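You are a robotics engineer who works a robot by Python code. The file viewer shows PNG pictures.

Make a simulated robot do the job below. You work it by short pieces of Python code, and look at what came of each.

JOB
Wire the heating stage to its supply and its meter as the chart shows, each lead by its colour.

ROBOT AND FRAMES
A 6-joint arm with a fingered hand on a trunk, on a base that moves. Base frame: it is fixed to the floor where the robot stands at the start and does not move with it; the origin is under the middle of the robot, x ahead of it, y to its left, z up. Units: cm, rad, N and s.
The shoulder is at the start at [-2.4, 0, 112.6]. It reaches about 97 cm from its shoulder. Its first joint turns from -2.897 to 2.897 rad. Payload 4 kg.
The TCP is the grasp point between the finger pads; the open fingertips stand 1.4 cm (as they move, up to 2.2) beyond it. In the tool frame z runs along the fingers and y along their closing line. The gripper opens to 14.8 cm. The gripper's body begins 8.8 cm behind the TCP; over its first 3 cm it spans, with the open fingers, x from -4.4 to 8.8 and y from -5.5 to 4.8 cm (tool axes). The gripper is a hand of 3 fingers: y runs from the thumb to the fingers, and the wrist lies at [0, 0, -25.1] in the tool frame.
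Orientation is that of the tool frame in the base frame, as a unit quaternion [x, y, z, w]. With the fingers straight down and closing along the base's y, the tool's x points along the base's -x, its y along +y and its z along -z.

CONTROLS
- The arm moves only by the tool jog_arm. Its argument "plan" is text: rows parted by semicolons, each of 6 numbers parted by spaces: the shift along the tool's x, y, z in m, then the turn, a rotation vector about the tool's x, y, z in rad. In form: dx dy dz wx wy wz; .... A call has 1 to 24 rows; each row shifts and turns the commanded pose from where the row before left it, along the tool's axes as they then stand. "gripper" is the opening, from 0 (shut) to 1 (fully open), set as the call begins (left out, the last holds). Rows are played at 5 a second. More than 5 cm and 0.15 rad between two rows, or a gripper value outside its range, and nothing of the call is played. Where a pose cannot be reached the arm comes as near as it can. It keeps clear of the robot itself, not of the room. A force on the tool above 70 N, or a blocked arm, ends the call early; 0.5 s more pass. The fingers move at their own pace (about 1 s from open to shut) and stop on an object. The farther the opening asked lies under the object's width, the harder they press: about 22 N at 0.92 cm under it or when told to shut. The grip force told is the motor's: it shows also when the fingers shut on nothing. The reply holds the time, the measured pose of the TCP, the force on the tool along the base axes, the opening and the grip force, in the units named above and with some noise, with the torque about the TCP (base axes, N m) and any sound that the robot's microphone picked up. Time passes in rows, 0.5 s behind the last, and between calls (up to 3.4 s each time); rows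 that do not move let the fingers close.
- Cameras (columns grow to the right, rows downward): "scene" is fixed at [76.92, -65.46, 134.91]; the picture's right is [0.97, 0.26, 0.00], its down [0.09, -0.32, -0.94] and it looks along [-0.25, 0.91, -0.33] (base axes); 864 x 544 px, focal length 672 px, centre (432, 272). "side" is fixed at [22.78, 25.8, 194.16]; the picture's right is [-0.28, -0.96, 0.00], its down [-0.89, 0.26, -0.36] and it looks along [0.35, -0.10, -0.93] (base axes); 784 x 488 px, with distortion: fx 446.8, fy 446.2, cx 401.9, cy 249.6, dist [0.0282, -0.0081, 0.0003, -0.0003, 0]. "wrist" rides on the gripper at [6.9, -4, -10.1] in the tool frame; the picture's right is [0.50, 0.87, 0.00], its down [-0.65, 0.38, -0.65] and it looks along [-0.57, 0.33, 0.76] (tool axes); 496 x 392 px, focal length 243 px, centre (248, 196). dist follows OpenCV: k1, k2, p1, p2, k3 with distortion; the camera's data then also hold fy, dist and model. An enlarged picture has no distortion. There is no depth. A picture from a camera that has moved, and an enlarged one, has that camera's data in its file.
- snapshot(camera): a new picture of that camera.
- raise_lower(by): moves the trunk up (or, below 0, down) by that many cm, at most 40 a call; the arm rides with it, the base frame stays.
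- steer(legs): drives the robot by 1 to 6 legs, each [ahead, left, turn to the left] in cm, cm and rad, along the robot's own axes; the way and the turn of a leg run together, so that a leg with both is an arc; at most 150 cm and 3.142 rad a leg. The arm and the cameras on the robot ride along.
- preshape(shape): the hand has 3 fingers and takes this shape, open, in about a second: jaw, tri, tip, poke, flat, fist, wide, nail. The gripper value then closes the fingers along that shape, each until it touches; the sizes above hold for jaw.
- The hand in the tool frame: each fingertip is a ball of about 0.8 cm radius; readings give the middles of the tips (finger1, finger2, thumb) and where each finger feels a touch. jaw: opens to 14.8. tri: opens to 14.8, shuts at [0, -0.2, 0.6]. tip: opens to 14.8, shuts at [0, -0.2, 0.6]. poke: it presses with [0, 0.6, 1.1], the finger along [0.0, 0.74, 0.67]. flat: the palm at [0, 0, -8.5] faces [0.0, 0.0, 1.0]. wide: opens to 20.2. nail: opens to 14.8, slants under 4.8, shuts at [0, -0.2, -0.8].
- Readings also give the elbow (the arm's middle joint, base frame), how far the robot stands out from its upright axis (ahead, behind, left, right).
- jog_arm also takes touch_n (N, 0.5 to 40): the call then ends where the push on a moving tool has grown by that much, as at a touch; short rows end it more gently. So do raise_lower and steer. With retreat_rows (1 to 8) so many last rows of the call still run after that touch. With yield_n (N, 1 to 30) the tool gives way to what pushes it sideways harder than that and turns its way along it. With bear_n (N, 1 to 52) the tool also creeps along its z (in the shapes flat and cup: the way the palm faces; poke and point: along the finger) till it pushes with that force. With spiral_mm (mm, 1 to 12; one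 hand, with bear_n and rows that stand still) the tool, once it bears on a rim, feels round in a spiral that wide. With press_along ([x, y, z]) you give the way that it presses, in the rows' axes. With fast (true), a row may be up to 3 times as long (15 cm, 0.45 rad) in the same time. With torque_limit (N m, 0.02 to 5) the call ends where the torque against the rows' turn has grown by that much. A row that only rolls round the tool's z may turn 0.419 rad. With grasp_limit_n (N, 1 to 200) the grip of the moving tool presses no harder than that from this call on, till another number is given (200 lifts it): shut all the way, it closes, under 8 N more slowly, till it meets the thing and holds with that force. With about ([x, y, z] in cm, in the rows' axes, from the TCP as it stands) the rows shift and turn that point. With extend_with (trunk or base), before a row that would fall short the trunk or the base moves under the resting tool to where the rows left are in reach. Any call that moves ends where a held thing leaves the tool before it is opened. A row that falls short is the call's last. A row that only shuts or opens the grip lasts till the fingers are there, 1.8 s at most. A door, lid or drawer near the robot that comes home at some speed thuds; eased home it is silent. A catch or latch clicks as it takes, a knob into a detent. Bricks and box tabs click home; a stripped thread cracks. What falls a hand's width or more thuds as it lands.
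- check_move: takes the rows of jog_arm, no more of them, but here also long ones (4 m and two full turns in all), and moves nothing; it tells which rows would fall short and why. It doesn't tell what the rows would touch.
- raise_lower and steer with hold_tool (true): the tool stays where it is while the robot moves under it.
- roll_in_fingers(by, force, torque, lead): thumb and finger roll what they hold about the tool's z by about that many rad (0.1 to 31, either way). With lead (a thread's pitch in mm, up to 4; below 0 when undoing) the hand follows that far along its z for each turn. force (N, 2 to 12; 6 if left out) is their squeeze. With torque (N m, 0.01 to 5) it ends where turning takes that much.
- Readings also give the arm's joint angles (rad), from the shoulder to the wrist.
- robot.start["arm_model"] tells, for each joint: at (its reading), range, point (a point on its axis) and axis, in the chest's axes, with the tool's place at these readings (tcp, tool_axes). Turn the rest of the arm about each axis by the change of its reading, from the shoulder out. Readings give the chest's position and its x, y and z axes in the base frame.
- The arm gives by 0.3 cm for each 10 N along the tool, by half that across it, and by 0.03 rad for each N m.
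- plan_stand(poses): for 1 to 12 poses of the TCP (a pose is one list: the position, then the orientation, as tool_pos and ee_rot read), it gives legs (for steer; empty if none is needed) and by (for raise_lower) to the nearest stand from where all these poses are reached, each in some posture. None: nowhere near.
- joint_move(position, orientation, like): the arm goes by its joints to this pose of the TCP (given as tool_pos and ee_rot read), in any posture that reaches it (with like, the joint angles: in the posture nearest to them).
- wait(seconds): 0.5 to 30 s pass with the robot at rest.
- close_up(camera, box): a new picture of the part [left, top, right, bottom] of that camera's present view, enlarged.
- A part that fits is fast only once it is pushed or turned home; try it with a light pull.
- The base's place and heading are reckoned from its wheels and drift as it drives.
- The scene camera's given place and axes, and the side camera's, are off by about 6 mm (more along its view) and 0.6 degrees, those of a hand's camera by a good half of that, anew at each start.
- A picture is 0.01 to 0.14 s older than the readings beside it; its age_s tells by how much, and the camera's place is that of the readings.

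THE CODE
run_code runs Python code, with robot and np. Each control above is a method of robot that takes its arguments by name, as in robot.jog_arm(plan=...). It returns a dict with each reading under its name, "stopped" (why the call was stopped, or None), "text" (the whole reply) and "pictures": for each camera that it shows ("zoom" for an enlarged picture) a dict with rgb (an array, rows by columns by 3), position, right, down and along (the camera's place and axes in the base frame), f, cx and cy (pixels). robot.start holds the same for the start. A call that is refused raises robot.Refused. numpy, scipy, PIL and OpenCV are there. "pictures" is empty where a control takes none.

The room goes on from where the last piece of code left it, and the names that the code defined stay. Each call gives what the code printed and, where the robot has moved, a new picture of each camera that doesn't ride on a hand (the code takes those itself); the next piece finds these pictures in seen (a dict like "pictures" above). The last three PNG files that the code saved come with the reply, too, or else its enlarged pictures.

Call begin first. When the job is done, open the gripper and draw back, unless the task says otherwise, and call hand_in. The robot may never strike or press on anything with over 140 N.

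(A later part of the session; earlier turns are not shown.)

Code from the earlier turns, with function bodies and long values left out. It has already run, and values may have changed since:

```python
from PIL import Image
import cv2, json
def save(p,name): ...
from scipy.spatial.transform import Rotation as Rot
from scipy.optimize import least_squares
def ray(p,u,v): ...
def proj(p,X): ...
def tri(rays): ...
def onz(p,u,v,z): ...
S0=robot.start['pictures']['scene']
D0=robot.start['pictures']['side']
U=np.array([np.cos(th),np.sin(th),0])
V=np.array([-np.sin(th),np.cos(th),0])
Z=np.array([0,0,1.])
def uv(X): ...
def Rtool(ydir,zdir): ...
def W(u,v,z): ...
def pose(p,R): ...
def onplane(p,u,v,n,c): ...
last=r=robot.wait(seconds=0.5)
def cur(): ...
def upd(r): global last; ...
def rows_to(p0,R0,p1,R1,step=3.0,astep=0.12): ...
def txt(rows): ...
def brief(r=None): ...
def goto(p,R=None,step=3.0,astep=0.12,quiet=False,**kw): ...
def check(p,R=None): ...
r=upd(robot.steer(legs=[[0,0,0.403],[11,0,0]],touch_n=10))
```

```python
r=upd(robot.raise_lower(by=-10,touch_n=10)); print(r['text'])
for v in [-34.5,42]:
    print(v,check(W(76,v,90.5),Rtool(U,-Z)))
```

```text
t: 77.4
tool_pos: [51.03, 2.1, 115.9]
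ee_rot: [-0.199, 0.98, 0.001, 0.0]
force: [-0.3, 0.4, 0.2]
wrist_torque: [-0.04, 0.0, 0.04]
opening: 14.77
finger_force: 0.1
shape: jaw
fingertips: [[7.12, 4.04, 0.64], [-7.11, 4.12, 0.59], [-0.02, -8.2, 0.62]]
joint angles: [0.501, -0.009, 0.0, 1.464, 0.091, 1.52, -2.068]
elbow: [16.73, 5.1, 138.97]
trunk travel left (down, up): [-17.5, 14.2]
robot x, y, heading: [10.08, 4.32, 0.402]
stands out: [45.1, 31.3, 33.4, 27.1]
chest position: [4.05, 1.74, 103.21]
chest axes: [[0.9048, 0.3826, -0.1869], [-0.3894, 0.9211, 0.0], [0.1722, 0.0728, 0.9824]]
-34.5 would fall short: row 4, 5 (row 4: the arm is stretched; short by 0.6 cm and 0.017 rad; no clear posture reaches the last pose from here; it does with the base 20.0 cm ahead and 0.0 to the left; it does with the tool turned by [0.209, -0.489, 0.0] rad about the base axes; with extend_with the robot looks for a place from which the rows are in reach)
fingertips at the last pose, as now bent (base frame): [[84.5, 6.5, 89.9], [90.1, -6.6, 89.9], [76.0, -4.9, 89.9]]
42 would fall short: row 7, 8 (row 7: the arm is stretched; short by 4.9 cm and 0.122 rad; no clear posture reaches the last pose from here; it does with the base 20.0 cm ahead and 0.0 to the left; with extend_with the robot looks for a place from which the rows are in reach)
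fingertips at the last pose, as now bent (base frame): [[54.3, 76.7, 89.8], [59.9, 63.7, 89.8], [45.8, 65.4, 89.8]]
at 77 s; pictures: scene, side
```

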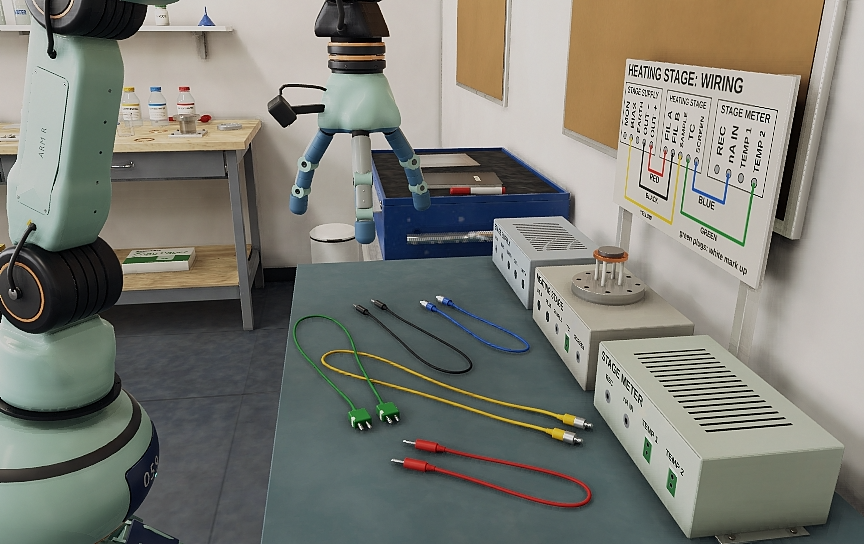

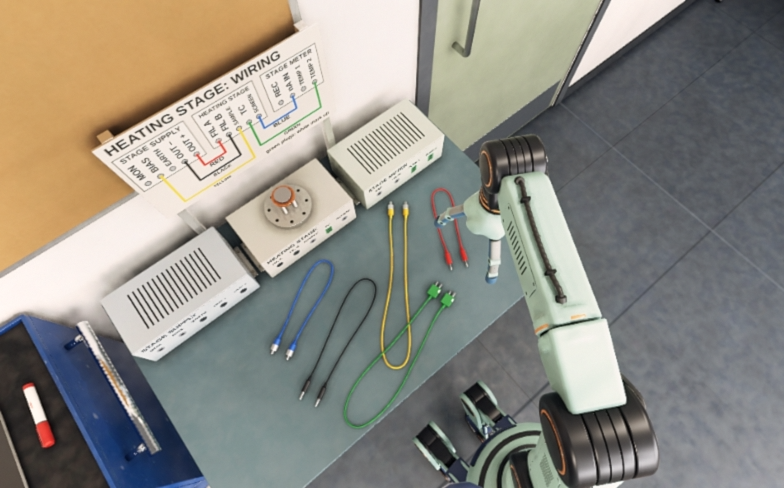

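```python
r=upd(robot.raise_lower(by=8,touch_n=10))
r=upd(robot.steer(legs=[[4,3,0]],touch_n=10)); print(r['text'])
for v in [-34.5,42]:
    print(v,check(W(76,v,90.5),Rtool(U,-Z)))
```

```text
t: 84.9
tool_pos: [53.73, 6.26, 123.78]
ee_rot: [-0.199, 0.98, 0.002, 0.001]
force: [0.0, -0.5, 0.0]
wrist_torque: [0.0, -0.02, 0.04]
opening: 14.77
finger_force: 0.1
shape: jaw
fingertips: [[7.12, 4.04, 0.64], [-7.11, 4.12, 0.59], [-0.02, -8.2, 0.62]]
joint angles: [0.49, 0.003, 0.0, 1.482, 0.072, 1.522, -2.059]
elbow: [18.69, 8.92, 146.98]
trunk travel left (down, up): [-25.5, 6.2]
robot x, y, heading: [12.66, 8.59, 0.397]
stands out: [45.1, 29.1, 33.4, 27.0]
chest position: [7.33, 6.19, 110.8]
chest axes: [[0.9111, 0.3838, -0.1504], [-0.3882, 0.9216, 0.0], [0.1386, 0.0584, 0.9886]]
-34.5 would fall short: row 5 (row 5: the arm is stretched; short by 2.8 cm and 0.087 rad; the last pose is in reach with the trunk moved by 5.0 cm; with extend_with the robot looks for a place from which the rows are in reach)
fingertips at the last pose, as now bent (base frame): [[84.4, 6.3, 90.0], [89.9, -6.7, 90.0], [75.8, -5.0, 90.0]]
42 would fall short: row 8 (row 8: the arm is stretched; short by 4.1 cm and 0.087 rad; no clear posture reaches the last pose from here; it does with the base 10.0 cm ahead and 0.0 to the left; it does with the tool turned by [0.489, -0.192, 0.0] rad about the base axes; with extend_with the robot looks for a place from which the rows are in reach)
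fingertips at the last pose, as now bent (base frame): [[54.3, 76.7, 89.7], [59.8, 63.6, 89.7], [45.7, 65.3, 89.8]]
at 85 s; pictures: scene, side
```

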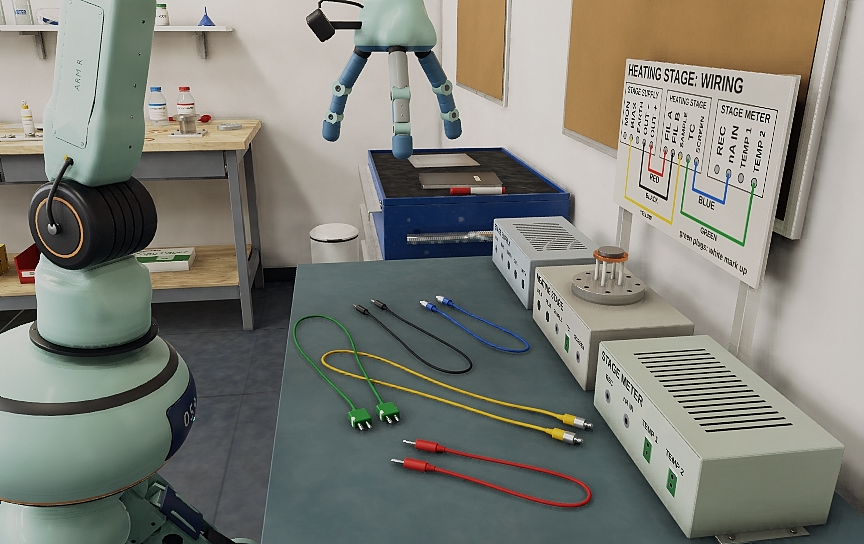

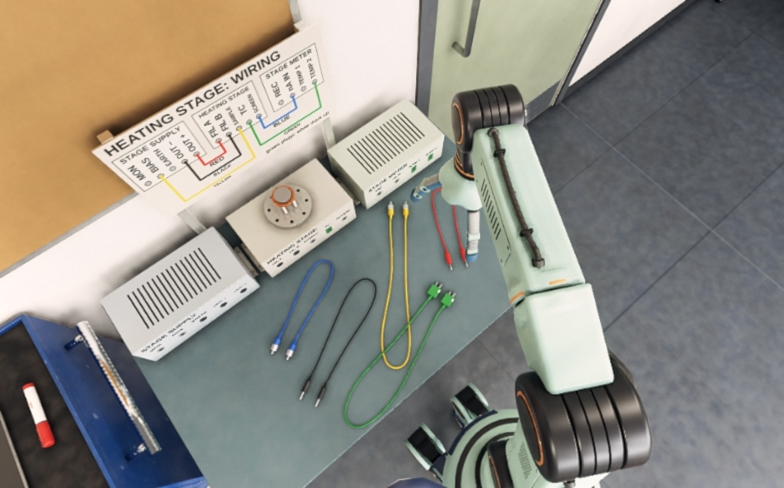

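```python
r=upd(robot.raise_lower(by=3,touch_n=10))
def Ryaw(a,tilt=0.0,roll=0.0):
    # tool y points at bench azimuth a (0 = towards panel); tilt>0: fingers swing towards tool y
    y=np.cos(a)*U+np.sin(a)*V
    R=Rtool(y,-Z)
    return R@Rot.from_rotvec([0,roll,0]).as_matrix()@Rot.from_rotvec([-tilt,0,0]).as_matrix()
def snap(cam='wrist'):
    r=robot.snapshot(camera=cam); p=r['pictures'][cam]; return p
def zoom(cam,box):
    r=robot.close_up(camera=cam,box=[int(round(b)) for b in box]); return r['pictures']['zoom']
goto(W(60,12,102),Ryaw(np.pi/3),gripper=1.0)
p=snap(); save(p,'a.png')
print({a:(b if a!='rgb' else b.shape) for a,b in p.items()})
print(last['text'])
```

```text
uvz [ 60.35  11.93 101.63] F(uvz) [-0.64  0.28 -0.1 ] open 14.77 ff 0.1 stop None
{'position': array([ 43.32,  31.68, 111.67]), 'right': array([-0.39,  0.92, -0.  ]), 'down': array([0.69, 0.3 , 0.65]), 'along': array([ 0.6 ,  0.25, -0.76]), 'f': 243.3, 'cx': 248.0, 'cy': 196.0, 'age_s': 0.117, 'rgb': (392, 496, 3)}
t: 90.8
tool_pos: [50.73, 34.79, 101.63]
ee_rot: [0.057, 0.998, -0.003, 0.001]
force: [-0.7, 0.0, -0.1]
wrist_torque: [0.02, 0.02, -0.01]
opening: 14.77
finger_force: 0.1
shape: jaw
fingertips: [[7.12, 4.04, 0.64], [-7.11, 4.12, 0.59], [-0.02, -8.2, 0.62]]
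joint angles: [-0.209, 0.318, 0.0, 1.829, -0.04, 0.878, -0.822]
elbow: [27.25, 17.92, 145.68]
joints allow a turn about the tool's z of: [3.84, -2.094]
trunk travel left (down, up): [-28.5, 3.2]
robot x, y, heading: [12.67, 8.6, 0.397]
stands out: [54.2, 27.1, 33.4, 26.0]
chest position: [8.16, 6.48, 113.93]
chest axes: [[0.9147, 0.3853, -0.1217], [-0.3882, 0.9216, 0.0003], [0.1122, 0.0469, 0.9926]]
at 91 s; pictures: scene, side, a.png
```

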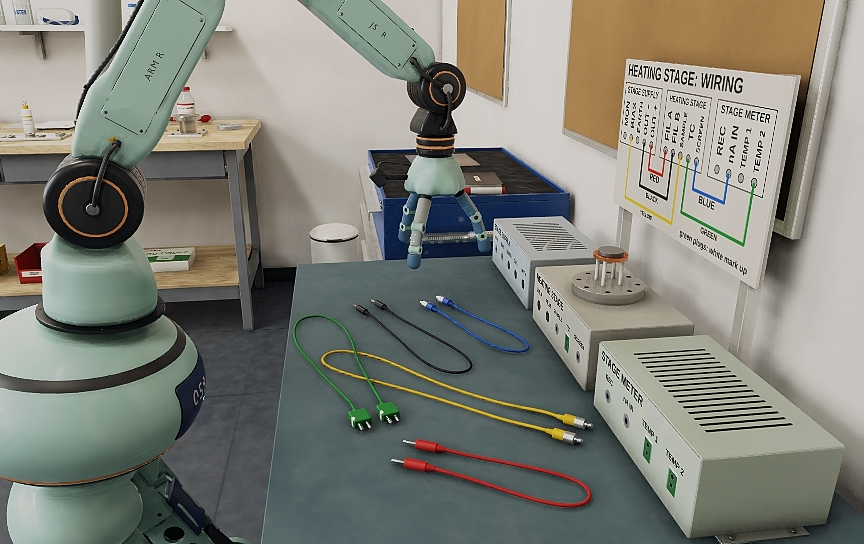

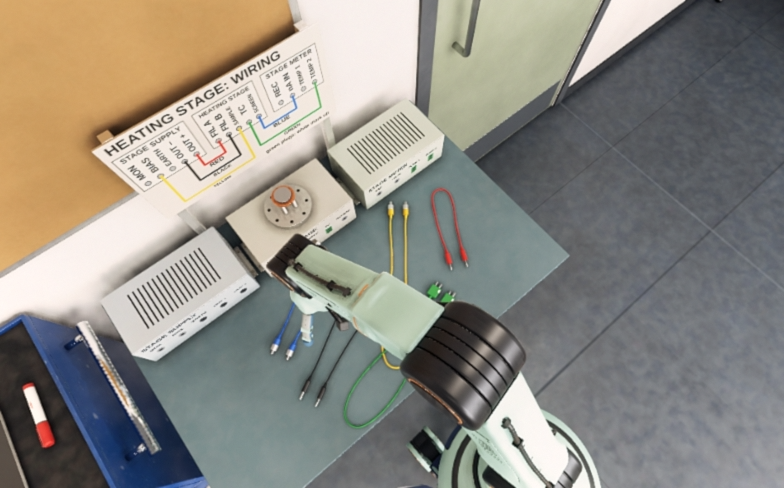

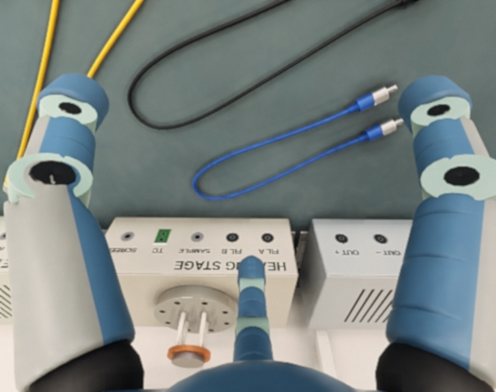

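```python
def settle(p,R,tol=0.04,atol=0.003,n=3,**kw):
    for i in range(n):
        p0,R0=cur()
        e=np.linalg.norm(p0-p); ea=np.linalg.norm(Rot.from_matrix(R0.T@R).as_rotvec())
        if e<tol and ea<atol: break
        goto(p,R,quiet=True,**kw)
    p0,R0=cur()
    return p0-p, Rot.from_matrix(R@R0.T).as_rotvec()
for i in range(3):
    print(settle(W(60,12,102),Ryaw(np.pi/3),n=1),last['tool_pos'],last['ee_rot'])
def ortho(p,o,ex,ey,w,h,res=40):
    xs=(np.arange(int(w*res))+0.5)/res-w/2; ys=(np.arange(int(h*res))+0.5)/res-h/2
    X=o[None,None,:]+xs[None,:,None]*ex+ys[:,None,None]*ey
    q=proj(p,X.reshape(-1,3)).reshape(len(ys),len(xs),2)
    return cv2.remap(np.asarray(p['rgb']).astype(np.uint8),(q[...,0]-0.5).astype(np.float32),(q[...,1]-0.5).astype(np.float32),cv2.INTER_CUBIC)
def zoom_at(cam,X,mag=6,ref=None):
    ref=ref or snap(cam)
    h,w=ref['rgb'].shape[:2]
    q=proj(ref,X); bw,bh=w/mag,h/mag
    l=min(max(q[0]-bw/2,0),w-bw); t=min(max(q[1]-bh/2,0),h-bh)
    return zoom(cam,[l,t,l+bw,t+bh])
p=snap()
z=zoom_at('wrist',W(79,12.5,89.9),6,p); save(z,'a.png')
z2=zoom_at('wrist',W(79,2.5,89.9),6,p); save(z2,'b.png')
Image.fromarray(np.vstack([ortho(z,W(79,12.5,89.9),-V,-Z,12,6,60),ortho(z2,W(79,2.5,89.9),-V,-Z,12,6,60)])).save('c.png')
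print({a:(b if a!='rgb' else b.shape) for a,b in z.items()})
```

```text
(array([-0.21, -0.  ,  0.06]), array([-0.01,  0.  ,  0.  ])) [50.17, 34.72, 102.06] [0.061, 0.998, 0.003, 0.0]
(array([ 0.13, -0.05, -0.06]), array([ 0.01, -0.01, -0.  ])) [50.51, 34.67, 101.94] [0.058, 0.998, -0.004, -0.003]
(array([-0.2 ,  0.04,  0.21]), array([-0.01,  0.  , -0.  ])) [50.18, 34.76, 102.21] [0.057, 0.998, 0.003, 0.001]
{'position': array([ 43.04,  31.48, 112.14]), 'right': array([-0.4 ,  0.92,  0.  ]), 'down': array([0.69, 0.3 , 0.66]), 'along': array([ 0.6 ,  0.26, -0.75]), 'f': 1453.7, 'cx': 227.1, 'cy': -46.0, 'age_s': 0.13, 'rgb': (392, 496, 3)}
at 92 s; pictures: scene, side, a.png, b.png, c.png
```

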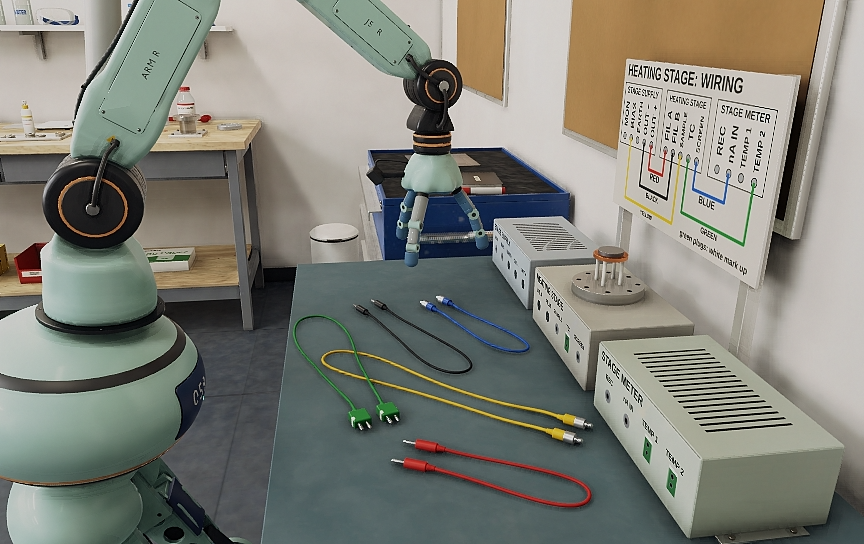

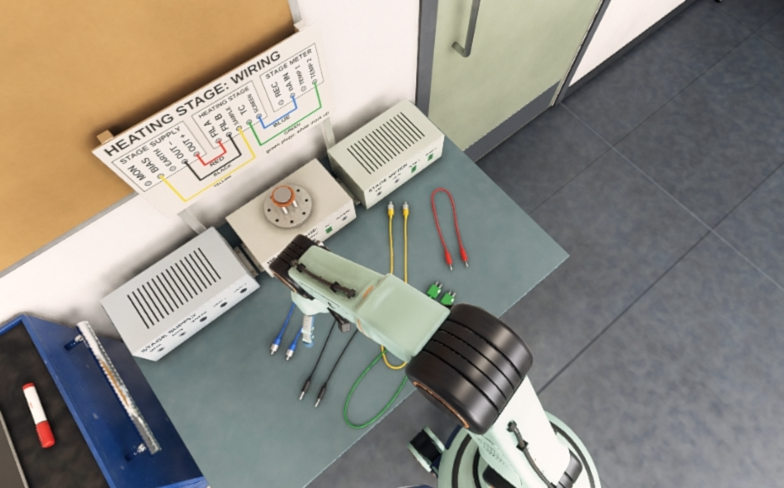

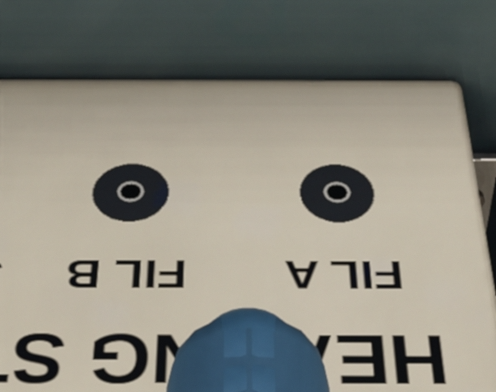

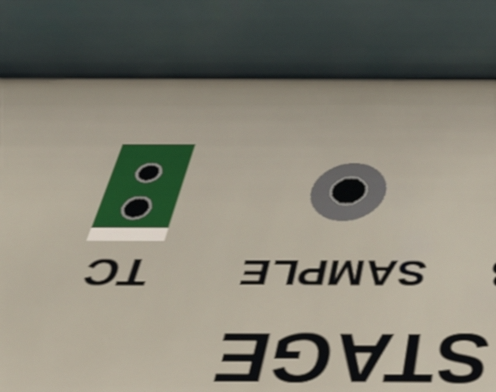

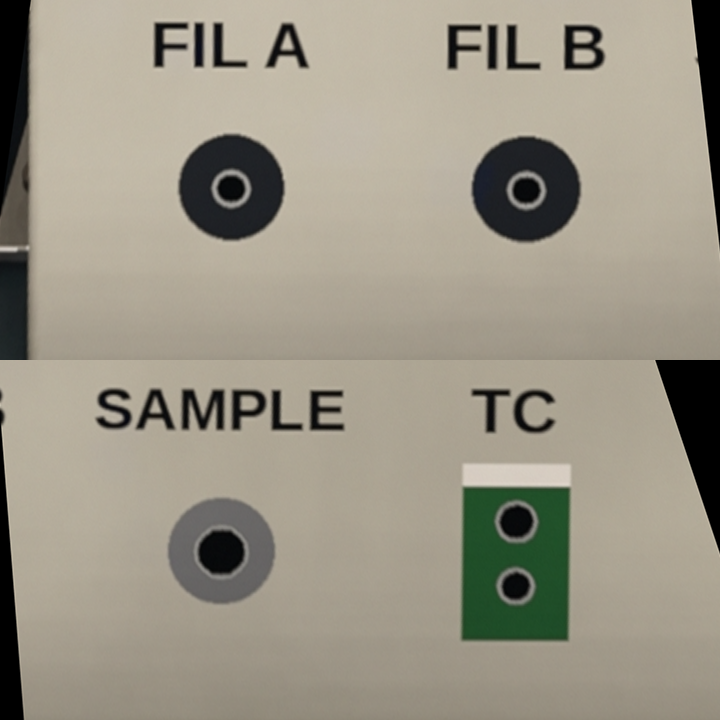

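```python
def err(p,R):
    p0,R0=cur(); return np.r_[uv(p0-p),uv(Rot.from_matrix(R0@R.T).as_rotvec())*100]
P=W(60,12,102);R=Ryaw(np.pi/3)
for i in range(3):
    upd(robot.wait(seconds=0.7)); print(err(P,R))
goto(P,R,quiet=True); print('go',err(P,R))
for i in range(4):
    upd(robot.jog_arm(plan='0 0 0 0 0 0;0 0 0 0 0 0')); print(err(P,R))
P=W(62,20,100)
goto(P,R,quiet=True,step=1.5); print('go',err(P,R))
for i in range(4):
    upd(robot.jog_arm(plan='0 0 0 0 0 0;0 0 0 0 0 0')); print(err(P,R))
```

```text
[-0.14  0.11  0.19  0.27 -0.36  0.35]
[-0.15  0.12  0.19  0.27 -0.36  0.35]
[-0.15  0.11  0.19  0.27 -0.36  0.35]
go [ 0.08 -0.14 -0.09 -0.27 -0.09 -0.45]
[ 0.06 -0.15 -0.09 -0.27 -0.09 -0.45]
[ 0.06 -0.15 -0.09 -0.27 -0.09 -0.45]
[ 0.06 -0.15 -0.09 -0.27 -0.09 -0.45]
[ 0.06 -0.15 -0.09 -0.27 -0.09 -0.45]
go [-0.13  0.08 -0.02 -0.27 -0.09 -0.45]
[-0.14  0.06 -0.02 -0.27 -0.09 -0.45]
[-0.14  0.05 -0.02 -0.27 -0.09 -0.45]
[-0.14  0.05 -0.02 -0.27 -0.09 -0.45]
[-0.14  0.05 -0.02 -0.27 -0.09 -0.45]
at 101 s; pictures: scene, side
```

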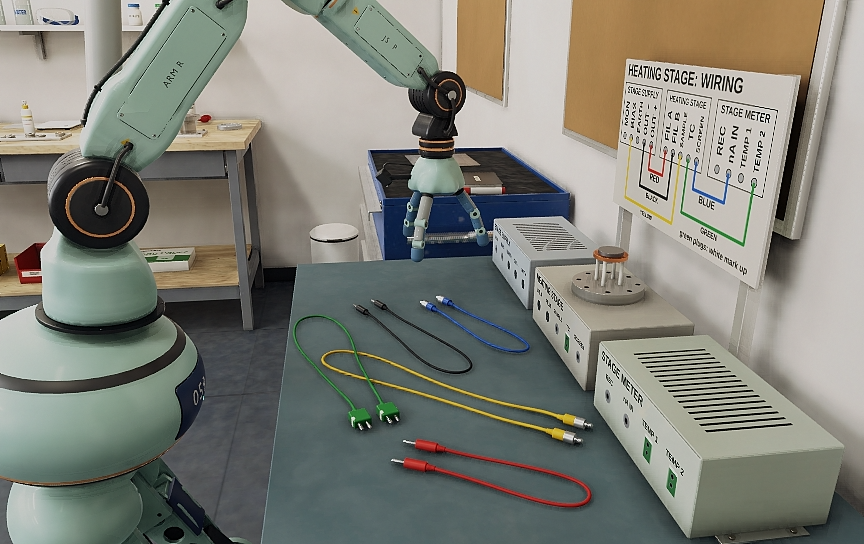

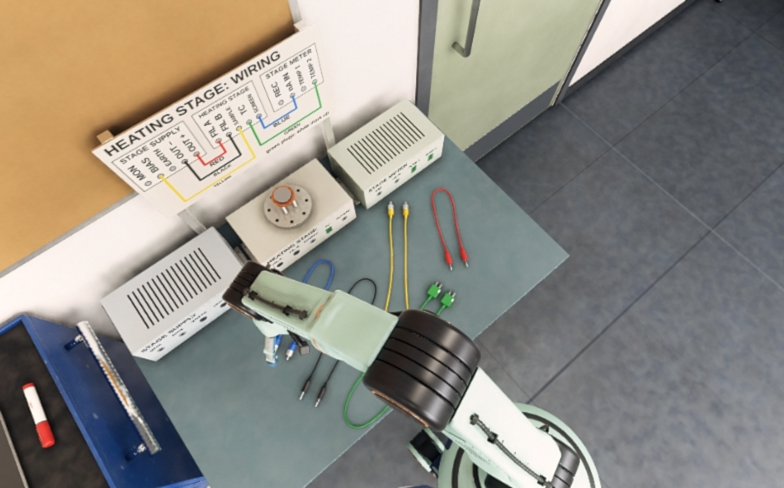

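```python
SOCK={'TEMP2':(-34.4,'tc'),'TEMP1':(-28.6,'tc'),'nA':(-22.5,'cx'),'REC':(-16.6,'cx'),'SCREEN':(-4.9,'cx'),'TC':(-0.1,'tc'),'SAMPLE':(4.85,'cx'),'FILB':(9.75,'bn'),'FILA':(14.65,'bn'),'OUT+':(25.1,'bn'),'OUT-':(30.5,'bn'),'EARTH':(35.9,'bn'),'BIAS':(41.3,'cx'),'MON':(46.8,'cx')}
SP={k:W(79,v[0],89.8) for k,v in SOCK.items()}
RES=50
def templ(kind):
    s=8; w=2.3; h=2.3 if kind!='tc' else 2.3
    xs=(np.arange(int(w*RES)*s)+.5)/RES/s; xs-=xs.mean(); X,Y=np.meshgrid(xs,xs); r=np.hypot(X,Y)
    T=np.full(X.shape,175.)
    if kind=='bn': T[r<.885]=35;T[r<.33]=140;T[r<.24]=10
    if kind=='cx': T[r<.885]=105;T[r<.46]=140;T[r<.385]=10
    if kind=='tc':
        T[abs(X)<.9]=55
        for y0,rr in((-.535,.27),(.535,.235)):
            q=np.hypot(X,Y-y0);T[q<rr+.085]=140;T[q<rr]=10
    n=int(w*RES)
    return cv2.GaussianBlur(cv2.resize(T.astype(np.float32),(n,n),interpolation=cv2.INTER_AREA),(0,0),1.0)
TP={k:templ(k) for k in('bn','cx','tc')}
def detect(p,name,X0=None,win=4.5):
    X0=SP[name] if X0 is None else X0
    im=ortho(p,X0,-V,-Z,win,win,RES); g=cv2.cvtColor(im,cv2.COLOR_RGB2GRAY).astype(np.float32)
    T=TP[SOCK[name][1]]; m=cv2.matchTemplate(g,T,cv2.TM_CCOEFF_NORMED)
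    j,i=np.unravel_index(m.argmax(),m.shape); sc=m[j,i]
    if not(0<i<m.shape[1]-1 and 0<j<m.shape[0]-1): return None,0,im
    di=.5*(m[j,i-1]-m[j,i+1])/(m[j,i-1]-2*sc+m[j,i+1]); dj=.5*(m[j-1,i]-m[j+1,i])/(m[j-1,i]-2*sc+m[j+1,i])
    x=(i+di+T.shape[1]/2)/RES-win/2; y=(j+dj+T.shape[0]/2)/RES-win/2
    return X0-x*V-y*Z,float(sc),im
OBS=[]
def meta(p): return {k:v for k,v in p.items() if k!='rgb'}
def survey(cam='wrist',names=None,thr=0.85,store=True):
    ref=snap(cam); h,w=ref['rgb'].shape[:2]; out=[]
    for k in (names or SOCK):
        if (SP[k]-ref['position'])@ref['along']<3: continue
        q=proj(ref,SP[k])
        if not(12<q[0]<w-12 and 12<q[1]<h-12): continue
        d=np.linalg.norm(SP[k]-ref['position'])
        if cam=='wrist' and d>42: continue
        mag=min(6,h/(ref['f']*5/d))
        z=zoom_at(cam,SP[k],mag,ref)
        X,sc,im=detect(z,k)
        if sc>thr:
            o=dict(cam=cam,name=k,p=meta(z),px=proj(z,X),sc=sc,base=tuple(last['robot x, y, heading']))
            if store: OBS.append(o)
            out.append((k,uv(X)[1:].round(2).tolist(),round(sc,2)))
    return out
print(survey())
for (u,v,z,a,t) in [(66,30,98,1.05,0),(68,22,96,0.3,0),(68,14,95,1.7,0),(70,8,95,1.05,0)]:
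    goto(W(u,v,z),Ryaw(a,t),quiet=True); upd(robot.wait(seconds=0.5)); print(survey())
```

```text
[('SAMPLE', [5.05, 89.48], 0.99), ('FILB', [9.98, 89.49], 0.99), ('FILA', [14.9, 89.49], 0.99), ('OUT+', [25.24, 89.5], 0.99), ('OUT-', [30.69, 89.5], 0.99), ('EARTH', [36.12, 89.5], 0.98)]
[('FILA', [14.84, 89.48], 0.98), ('OUT+', [25.15, 89.5], 0.99), ('OUT-', [30.57, 89.51], 0.99), ('EARTH', [35.99, 89.53], 0.99), ('BIAS', [41.42, 89.53], 0.98), ('MON', [46.85, 89.54], 0.95)]
[('SCREEN', [-4.09, 89.73], 0.97), ('TC', [0.69, 89.68], 0.9), ('SAMPLE', [5.48, 89.7], 0.98), ('FILA', [15.1, 89.67], 0.97), ('OUT+', [25.22, 89.63], 0.98)]
[('FILB', [9.63, 89.14], 0.97), ('FILA', [14.62, 89.16], 0.99), ('OUT+', [25.15, 89.17], 0.89), ('OUT-', [30.65, 89.2], 0.97), ('EARTH', [36.18, 89.21], 0.96), ('BIAS', [41.76, 89.22], 0.96)]
[('TC', [-0.12, 89.3], 0.98), ('SAMPLE', [4.8, 89.32], 0.99), ('FILB', [9.72, 89.32], 0.99), ('FILA', [14.65, 89.32], 0.99)]
at 110 s; pictures: scene, side, 160_zoom.png, 161_zoom.png, 162_zoom.png
```

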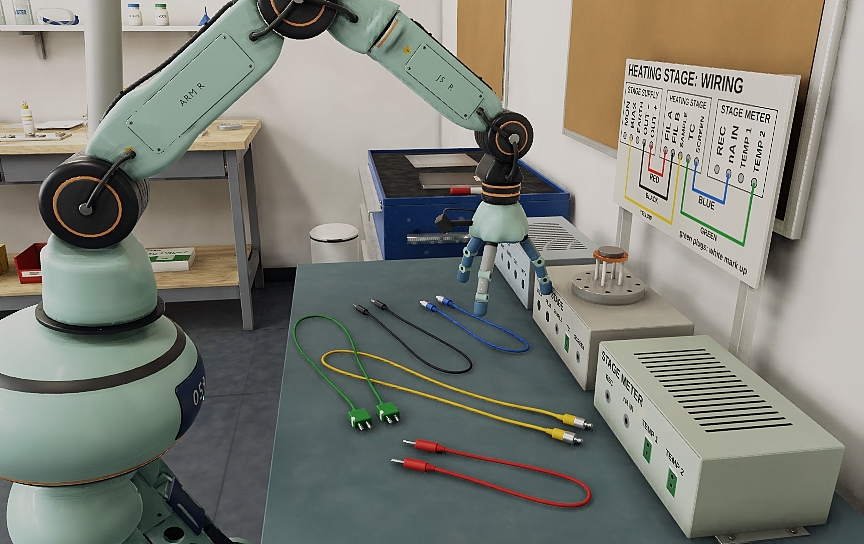

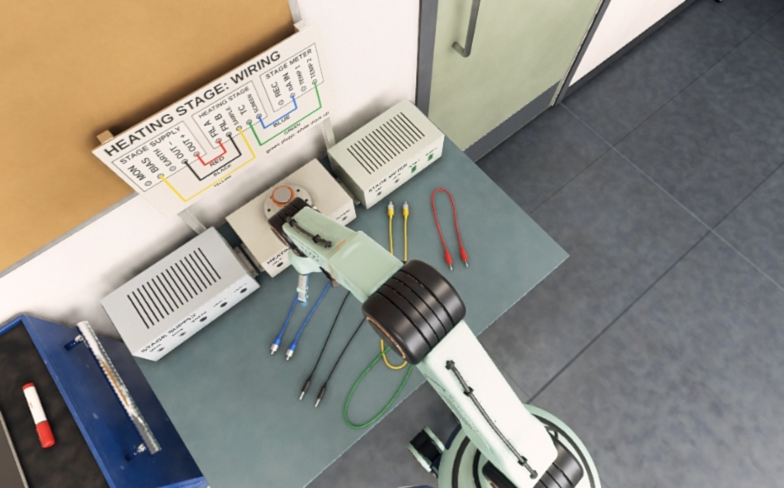

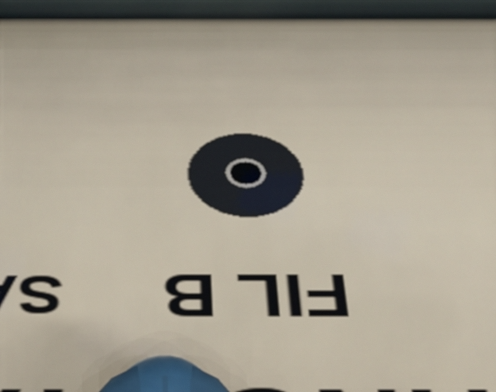

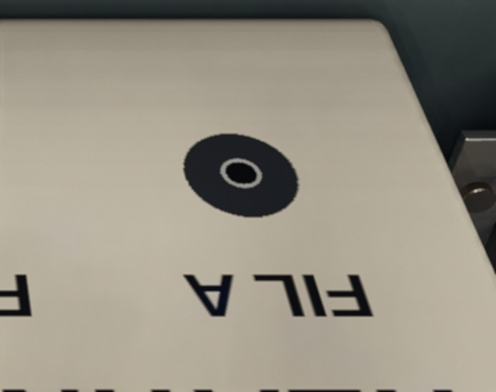

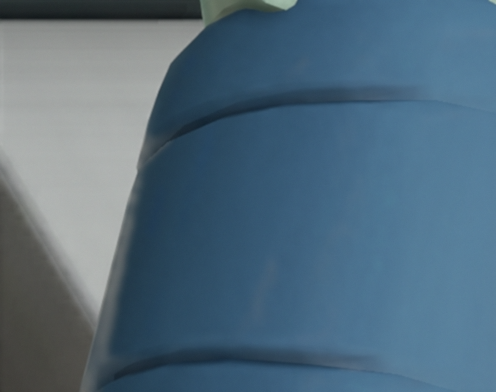

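```python
print(last['text'])
goto(W(63,6,98),Ryaw(1.05))
# --- hand model (tool frame): capsules
FD=[np.array([np.cos(a),np.sin(a),0]) for a in (np.pi/6,5*np.pi/6,-np.pi/2)]
r=robot.jog_arm(plan='0 0 0 0 0 0',gripper=0.5); upd(r)
print(r['fingertips'])
print(survey())
for (u,v,z,a,t) in [(66,0,97,0.2,0),(66,-10,97,1.9,0),(66,-20,97,1.05,0.0),(68,-26,96,0.3,0.3),(68,-24,99,1.6,0.3),(64,-14,104,1.05,-0.2)]:
    goto(W(u,v,z),Ryaw(a,t),quiet=True,touch_n=8); upd(robot.wait(seconds=0.5)); brief(); print(survey())
save(snap(),'a.png')
```

```text
t: 110.0
tool_pos: [61.09, 34.95, 95.08]
ee_rot: [0.058, 0.998, 0.0, -0.001]
force: [1.2, 0.6, -0.8]
mean force: [0.36, -0.29, 0.07]
wrist_torque: [0.01, 0.02, 0.02]
opening: 14.77
finger_force: 0.1
shape: jaw
fingertips: [[7.12, 4.04, 0.64], [-7.11, 4.12, 0.59], [-0.02, -8.2, 0.62]]
joint angles: [-0.099, 0.616, 0.0, 1.508, -0.012, 0.899, -0.951]
elbow: [35.78, 20.97, 138.67]
trunk travel left (down, up): [-28.5, 3.2]
robot x, y, heading: [12.67, 8.6, 0.397]
stands out: [64.0, 27.1, 33.4, 26.0]
chest position: [8.17, 6.53, 113.93]
chest axes: [[0.9147, 0.3853, -0.1219], [-0.3882, 0.9216, 0.0], [0.1123, 0.0473, 0.9925]]
uvz [63.14  6.21 97.88] F(uvz) [-0.17 -0.14 -0.9 ] open 14.77 ff 0.1 stop None
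[[3.73, 2.21, 0.66], [-3.9, 2.21, 0.61], [0.01, -4.54, 0.53]]
[('SCREEN', [-5.1, 89.37], 0.99), ('TC', [-0.19, 89.36], 0.98), ('FILB', [9.67, 89.4], 0.93), ('FILA', [14.59, 89.41], 0.99)]
uvz [65.81 -0.21 97.15] F(uvz) [ 0.42  0.5  -0.19] open 7.33 ff 0.1 stop None
[('nA', [-21.81, 89.9], 0.98), ('SCREEN', [-4.97, 89.85], 0.99), ('TC', [-0.15, 89.79], 0.95), ('FILB', [9.5, 89.81], 0.99)]
uvz [66.23 -9.77 96.92] F(uvz) [-0.18  0.16  0.26] open 7.33 ff 0.0 stop None
[('SCREEN', [-5.56, 89.32], 0.98), ('TC', [-0.6, 89.31], 0.96), ('FILB', [9.38, 89.35], 0.91), ('FILA', [14.35, 89.37], 0.98)]
uvz [ 65.91 -20.16  97.  ] F(uvz) [0.33 0.21 0.38] open 7.33 ff 0.1 stop None
[('TEMP1', [-28.58, 89.56], 0.95), ('nA', [-22.75, 89.59], 0.99), ('REC', [-16.87, 89.61], 0.91), ('SCREEN', [-5.65, 89.63], 0.99)]
uvz [ 67.94 -25.95  95.96] F(uvz) [ 0.08 -0.23 -0.03] open 7.33 ff 0.0 stop None
[('TEMP1', [-28.65, 89.66], 0.94)]
uvz [ 68.04 -24.13  99.14] F(uvz) [0.09 0.06 0.35] open 7.33 ff 0.1 stop None
[('nA', [-23.17, 89.5], 0.99), ('REC', [-17.28, 89.53], 0.98), ('SCREEN', [-5.96, 89.58], 0.98), ('TC', [-1.05, 89.58], 0.92)]
uvz [ 64.04 -13.99 103.88] F(uvz) [-0.4  -0.    0.05] open 7.33 ff 0.0 stop None
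[('TEMP2', [-34.1, 89.64], 0.93), ('TEMP1', [-28.27, 89.64], 0.94), ('nA', [-22.45, 89.68], 0.99), ('SCREEN', [-5.38, 89.71], 0.99), ('TC', [-0.5, 89.69], 0.96)]
at 139 s; pictures: scene, side, a.png
```

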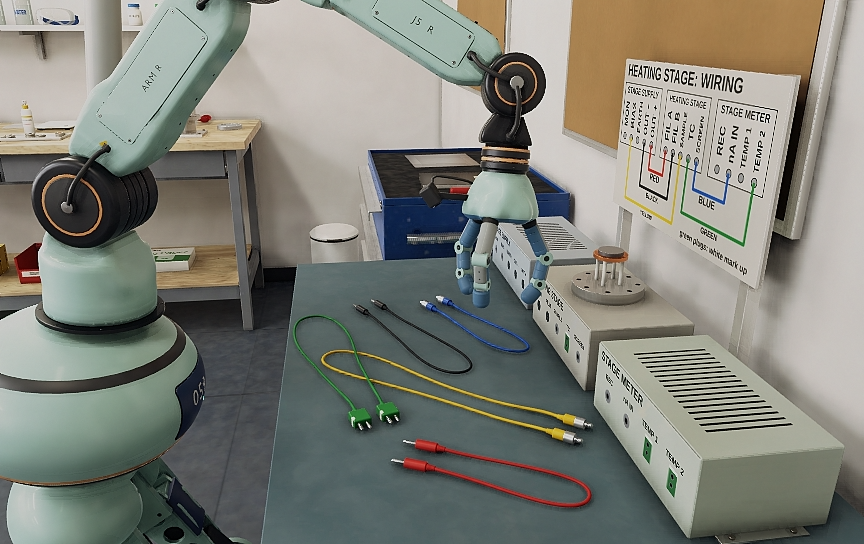

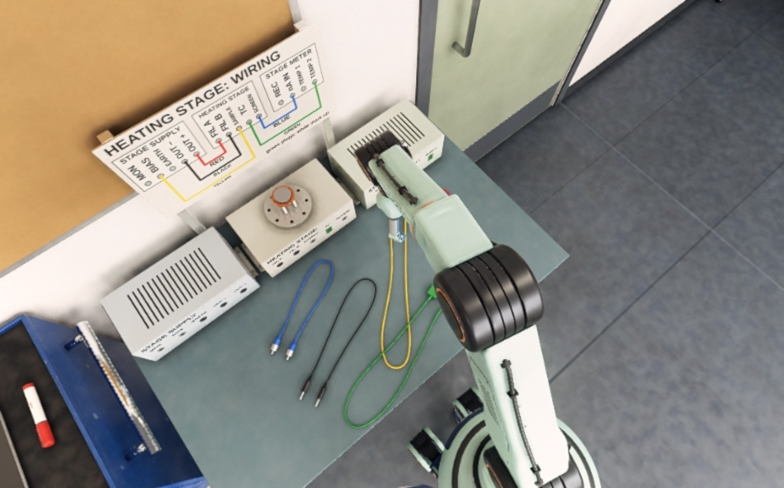

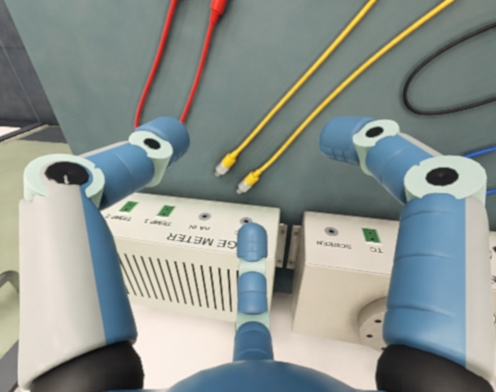

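```python
def camR(p):
    M=np.column_stack([p['right'],p['down'],p['along']]); u_,s_,vt=np.linalg.svd(M); return u_@vt
def corr(p,c):
    M=camR(p); q=dict(p); q['position']=np.array(p['position'])+M@c[:3]
    M2=M@Rot.from_rotvec(c[3:6]).as_matrix(); q['right'],q['down'],q['along']=M2.T
    return q
names=list(SOCK)
def ba(obs,verbose=True):
    def res(x):
        c=x[:6]; P=x[6:].reshape(-1,3); out=[]
        for o in obs:
            q=corr(o['p'],c); X=P[names.index(o['name'])]
            d=(X-q['position'])@q['along']
            out+=list((proj(q,X)-o['px'])*d/q['f']/0.04)
        out+=list(c[:3]/0.3)+list(c[3:]/0.006)
        out+=list(((P-np.array([SP[k] for k in names]))/3).ravel())
        return np.array(out)
    x0=np.r_[np.zeros(6),np.array([SP[k] for k in names]).ravel()]
    s=least_squares(res,x0,loss='soft_l1')
    rr=res(s.x)[:2*len(obs)]*0.04
    cov=np.linalg.inv(s.jac.T@s.jac); sd=np.sqrt(np.diag(cov))
    if verbose:
        print('cam',s.x[:3],s.x[3:6]*100,'sd',sd[:3],sd[3:6]*100,'rms',rr.std(),'max',abs(rr).max())
        for k,X in zip(names,s.x[6:].reshape(-1,3)): print(k,uv(X),sum(o['name']==k for o in obs))
    return s.x[:6],dict(zip(names,s.x[6:].reshape(-1,3))),rr
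CW,SPn,rr=ba(OBS)
print(rr.reshape(-1,2).T)
```

```text
cam [-0.27 -0.11  0.33] [ 0.58 -0.34 -0.35] sd [0.06 0.08 0.07] [0.17 0.16 0.1 ] rms 0.04583995124745471 max 0.20262957071397888
TEMP2 [ 78.77 -34.35  89.55] 1
TEMP1 [ 79.47 -29.09  88.76] 3
nA [ 79.52 -23.17  88.71] 4
REC [ 79.61 -17.12  88.64] 2
SCREEN [79.51 -5.64 88.66] 7
TC [79.49 -0.64 88.61] 7
SAMPLE [79.42  4.41 88.66] 3
FILB [79.44  9.41 88.65] 6
FILA [79.38 14.4  88.68] 7
OUT+ [79.2  24.87 88.84] 4
OUT- [79.13 30.26 88.89] 3
EARTH [79.12 35.73 88.87] 3
BIAS [79.06 41.14 88.87] 2
MON [78.83 46.34 89.19] 1
[[-0.01 -0.03 -0.06 -0.06 -0.12 -0.11  0.2   0.11  0.03  0.04 -0.    0.   -0.    0.01  0.   -0.   -0.01 -0.   -0.04  0.    0.   -0.   -0.02 -0.
   0.01 -0.01 -0.02  0.01  0.01  0.03  0.03  0.02  0.01 -0.01 -0.01 -0.   -0.01 -0.    0.04  0.02 -0.01 -0.   -0.01  0.    0.02  0.    0.    0.01
  -0.   -0.02 -0.02  0.01  0.01]
 [-0.08 -0.07 -0.06 -0.01  0.    0.   -0.09 -0.07 -0.07 -0.08 -0.1   0.    0.04  0.02  0.    0.01  0.03  0.03  0.02  0.09  0.09  0.09  0.06  0.07
   0.07  0.09  0.09  0.05  0.03  0.03  0.03  0.01 -0.01 -0.02 -0.04 -0.03 -0.06 -0.03 -0.01 -0.03 -0.04 -0.02 -0.05  0.01 -0.    0.02 -0.01 -0.03
   0.    0.01  0.02  0.01 -0.01]]
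at 139 s; pictures: none, as the robot has not moved
```

```python
goto(W(46,-27,92),Ryaw(0),gripper=0.25)
goto(W(46,-27,88.5),step=1)
r=goto(W(46,-27,85.5),step=0.1,touch_n=2.5); print(r['text'])
upd(robot.wait(seconds=0.7)); print(last['text'])
goto(W(46,-27,93))
goto(W(46,-8,93),Ryaw(-np.pi/2),gripper=0.6)
p=snap(); save(p,'a.png')
z=zoom_at('wrist',W(46,-8,86.5),2.5,p); save(z,'b.png')
```

```text
uvz [ 45.93 -26.73  92.14] F(uvz) [ 0.91 -0.17  0.4 ] open 3.59 ff 0.0 stop None
uvz [ 45.98 -27.16  88.6 ] F(uvz) [ 0.28 -0.12 -1.3 ] open 3.59 ff 0.1 stop None
uvz [ 46.2  -27.13  86.6 ] F(uvz) [ 0.18 -0.08 -0.4 ] open 3.66 ff 0.0 stop stopped in row 22: the force on the tool changed by as much as was asked; the commanded pose now lies on the row's line, as far along as the tool got
t: 147.6
tool_pos: [53.16, -6.68, 86.6]
ee_rot: [0.547, 0.837, 0.001, 0.0]
force: [0.2, 0.0, -0.4]
wrist_torque: [-0.02, 0.01, 0.03]
opening: 3.66
finger_force: 0.0
shape: jaw
fingertips: [[2.3, 1.37, 0.58], [-2.26, 1.32, 0.61], [-0.04, -2.68, 0.63]]
joint angles: [0.73, 0.567, 0.0, 2.021, 0.185, 0.471, -0.906]
elbow: [36.14, 1.69, 140.86]
joints allow a turn about the tool's z of: [3.84, -2.094]
trunk travel left (down, up): [-28.4, 3.3]
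robot x, y, heading: [12.67, 8.6, 0.397]
stands out: [37.1, 27.1, 33.4, 36.0]
chest position: [8.17, 6.53, 113.93]
chest axes: [[0.9147, 0.3853, -0.1219], [-0.3882, 0.9216, 0.0], [0.1123, 0.0473, 0.9925]]
stopped in row 22: the force on the tool changed by as much as was asked; the commanded pose now lies on the row's line, as far along as the tool got
t: 148.3
tool_pos: [53.17, -6.68, 86.6]
ee_rot: [0.547, 0.837, 0.001, 0.0]
force: [0.5, 0.5, 0.3]
mean force: [0.19, 0.37, 0.17]
wrist_torque: [0.0, -0.04, 0.0]
opening: 3.67
finger_force: 0.1
shape: jaw
fingertips: [[2.3, 1.37, 0.58], [-2.26, 1.32, 0.61], [-0.04, -2.68, 0.63]]
joint angles: [0.73, 0.567, 0.0, 2.019, 0.185, 0.471, -0.906]
elbow: [36.14, 1.69, 140.86]
trunk travel left (down, up): [-28.4, 3.3]
robot x, y, heading: [12.67, 8.6, 0.397]
stands out: [37.1, 27.1, 33.4, 36.0]
chest position: [8.17, 6.53, 113.93]
chest axes: [[0.9147, 0.3853, -0.1219], [-0.3882, 0.9216, 0.0], [0.1123, 0.0473, 0.9925]]
uvz [ 45.9  -26.89  92.89] F(uvz) [0.22 0.01 0.5 ] open 3.66 ff 0.0 stop None
uvz [46.27 -8.24 93.02] F(uvz) [ 0.58 -0.68 -0.1 ] open 8.8 ff 0.0 stop None
at 153 s; pictures: scene, side, a.png, b.png
```

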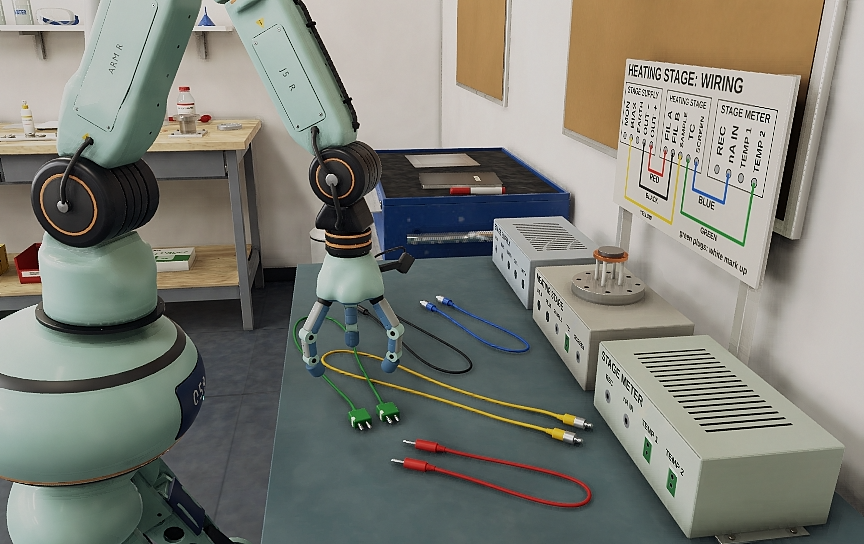

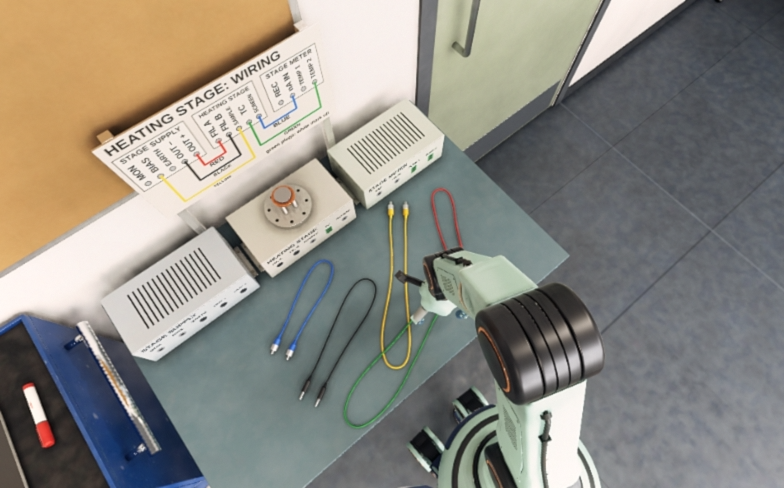

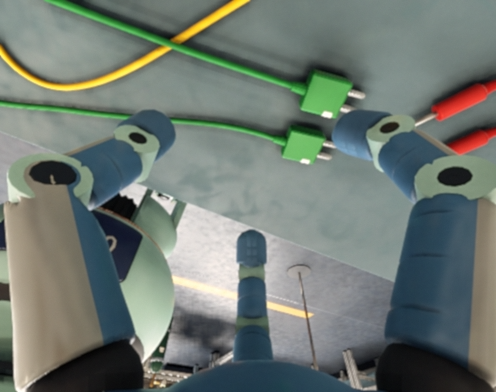

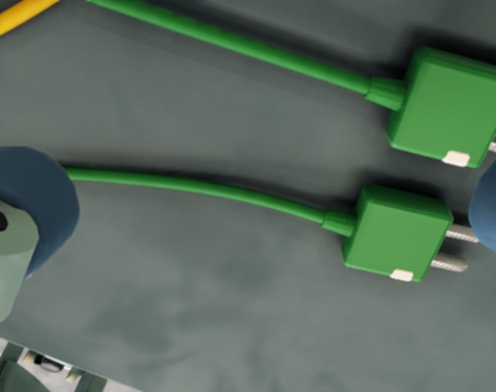

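```python
SP.update({k:v for k,v in SPn.items() if k not in('TEMP2','MON')})
SP['TEMP2']=W(79.5,-35.1,88.72); SP['MON']=W(79.03,46.6,88.87)
def wsnap(): return corr(snap('wrist'),CW)
def wzoom(X,mag):
    ref=snap('wrist'); q=proj(corr(ref,CW),X); h,w=ref['rgb'].shape[:2]; bw,bh=w/mag,h/mag
    l=min(max(q[0]-bw/2,0),w-bw); t=min(max(q[1]-bh/2,0),h-bh)
    return corr(zoom('wrist',[l,t,l+bw,t+bh]),CW)
def grid(im,c0,c1,w,h,res,sx=-1,sy=-1,stepc=1):
    # labels: horizontal coordinate c0 (sign sx), vertical coordinate c1 (sign sy)
    im=im.copy()
    for a in np.arange(np.ceil(c0-w/2),c0+w/2,stepc):
        x=int(round((w/2+sx*(a-c0))*res)); cv2.line(im,(x,0),(x,8),(255,255,0),1); cv2.putText(im,'%g'%a,(x-10,20),0,0.38,(255,255,0),1)
        for b in np.arange(np.ceil(c1-h/2),c1+h/2,stepc):
            y=int(round((h/2+sy*(b-c1))*res)); cv2.circle(im,(x,y),1,(255,255,0),-1)
    for b in np.arange(np.ceil(c1-h/2),c1+h/2,stepc):
        y=int(round((h/2+sy*(b-c1))*res)); cv2.putText(im,'%g'%b,(2,y+4),0,0.38,(255,255,0),1)
    return im
def top(p,u,v,z,w=10,h=10,res=50,stepc=1):
    return grid(ortho(p,W(u,v,z),-V,-U,w,h,res),v,u,w,h,res,stepc=stepc)
def show(ims,name='a.png',cols=2):
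    ims=[np.asarray(i['rgb'] if isinstance(i,dict) else i).astype(np.uint8) for i in ims]
    H=max(i.shape[0] for i in ims);Wd=max(i.shape[1] for i in ims); rows=(len(ims)+cols-1)//cols
    out=np.zeros((rows*H,min(cols,len(ims))*Wd,3),np.uint8)
    for k,i in enumerate(ims): out[k//cols*H:k//cols*H+i.shape[0],k%cols*Wd:k%cols*Wd+i.shape[1]]=i
    Image.fromarray(out).save(name)
goto(W(46,-27,92),Ryaw(0),gripper=0.25)
goto(W(46,-27,87.5),step=1)
r=goto(W(46,-27,85.8),step=0.08,touch_n=6); 
upd(robot.wait(seconds=0.7)); print(last['text'])
goto(W(46,-27,93))
ims=[];GV=[]
for (u,v,z,a) in [(43,-8,93,-0.6),(41,-7,92,0.9),(47,-4,93,-2.0),(46,-11,93,2.4)]:
    goto(W(u,v,z),Ryaw(a),gripper=0.7,quiet=True); upd(robot.wait(seconds=.5))
    p=wzoom(W(46,-7,86),2.2); GV.append(p); ims.append(top(p,46,-7,86.2,10,10,50))
show(ims)
```

```text
uvz [ 46.04 -26.95  91.76] F(uvz) [ 0.25 -0.43 -0.2 ] open 3.79 ff 0.1 stop None
uvz [ 45.62 -27.07  87.68] F(uvz) [-0.75 -0.98 -0.5 ] open 3.79 ff 0.0 stop None
uvz [ 46.13 -26.99  86.47] F(uvz) [0.33 0.51 1.5 ] open 3.64 ff 0.1 stop stopped in row 17: the force on the tool changed by as much as was asked; the commanded pose now lies on the row's line, as far along as the tool got
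t: 161.9
tool_pos: [53.04, -6.58, 86.47]
ee_rot: [0.549, 0.836, 0.001, -0.002]
force: [0.2, -0.2, 2.2]
mean force: [0.08, 0.03, 2.01]
wrist_torque: [-0.04, -0.03, 0.0]
opening: 3.81
finger_force: 0.0
shape: jaw
fingertips: [[2.29, 1.3, 0.47], [-2.27, 1.29, 0.55], [0.0, -2.61, 0.61]]
touch: [-, [-2.24, 1.25, 1.5], -]
joint angles: [0.73, 0.567, 0.0, 2.023, 0.19, 0.473, -0.904]
elbow: [36.09, 1.57, 140.64]
trunk travel left (down, up): [-28.4, 3.3]
robot x, y, heading: [12.67, 8.6, 0.397]
stands out: [37.1, 27.1, 33.4, 35.8]
chest position: [8.16, 6.53, 113.93]
chest axes: [[0.9147, 0.3853, -0.1218], [-0.3882, 0.9216, -0.0001], [0.1122, 0.0474, 0.9926]]
uvz [ 45.87 -27.09  93.09] F(uvz) [-0.45 -0.03  0.2 ] open 3.64 ff 0.0 stop None
at 179 s; pictures: scene, side, a.png
```

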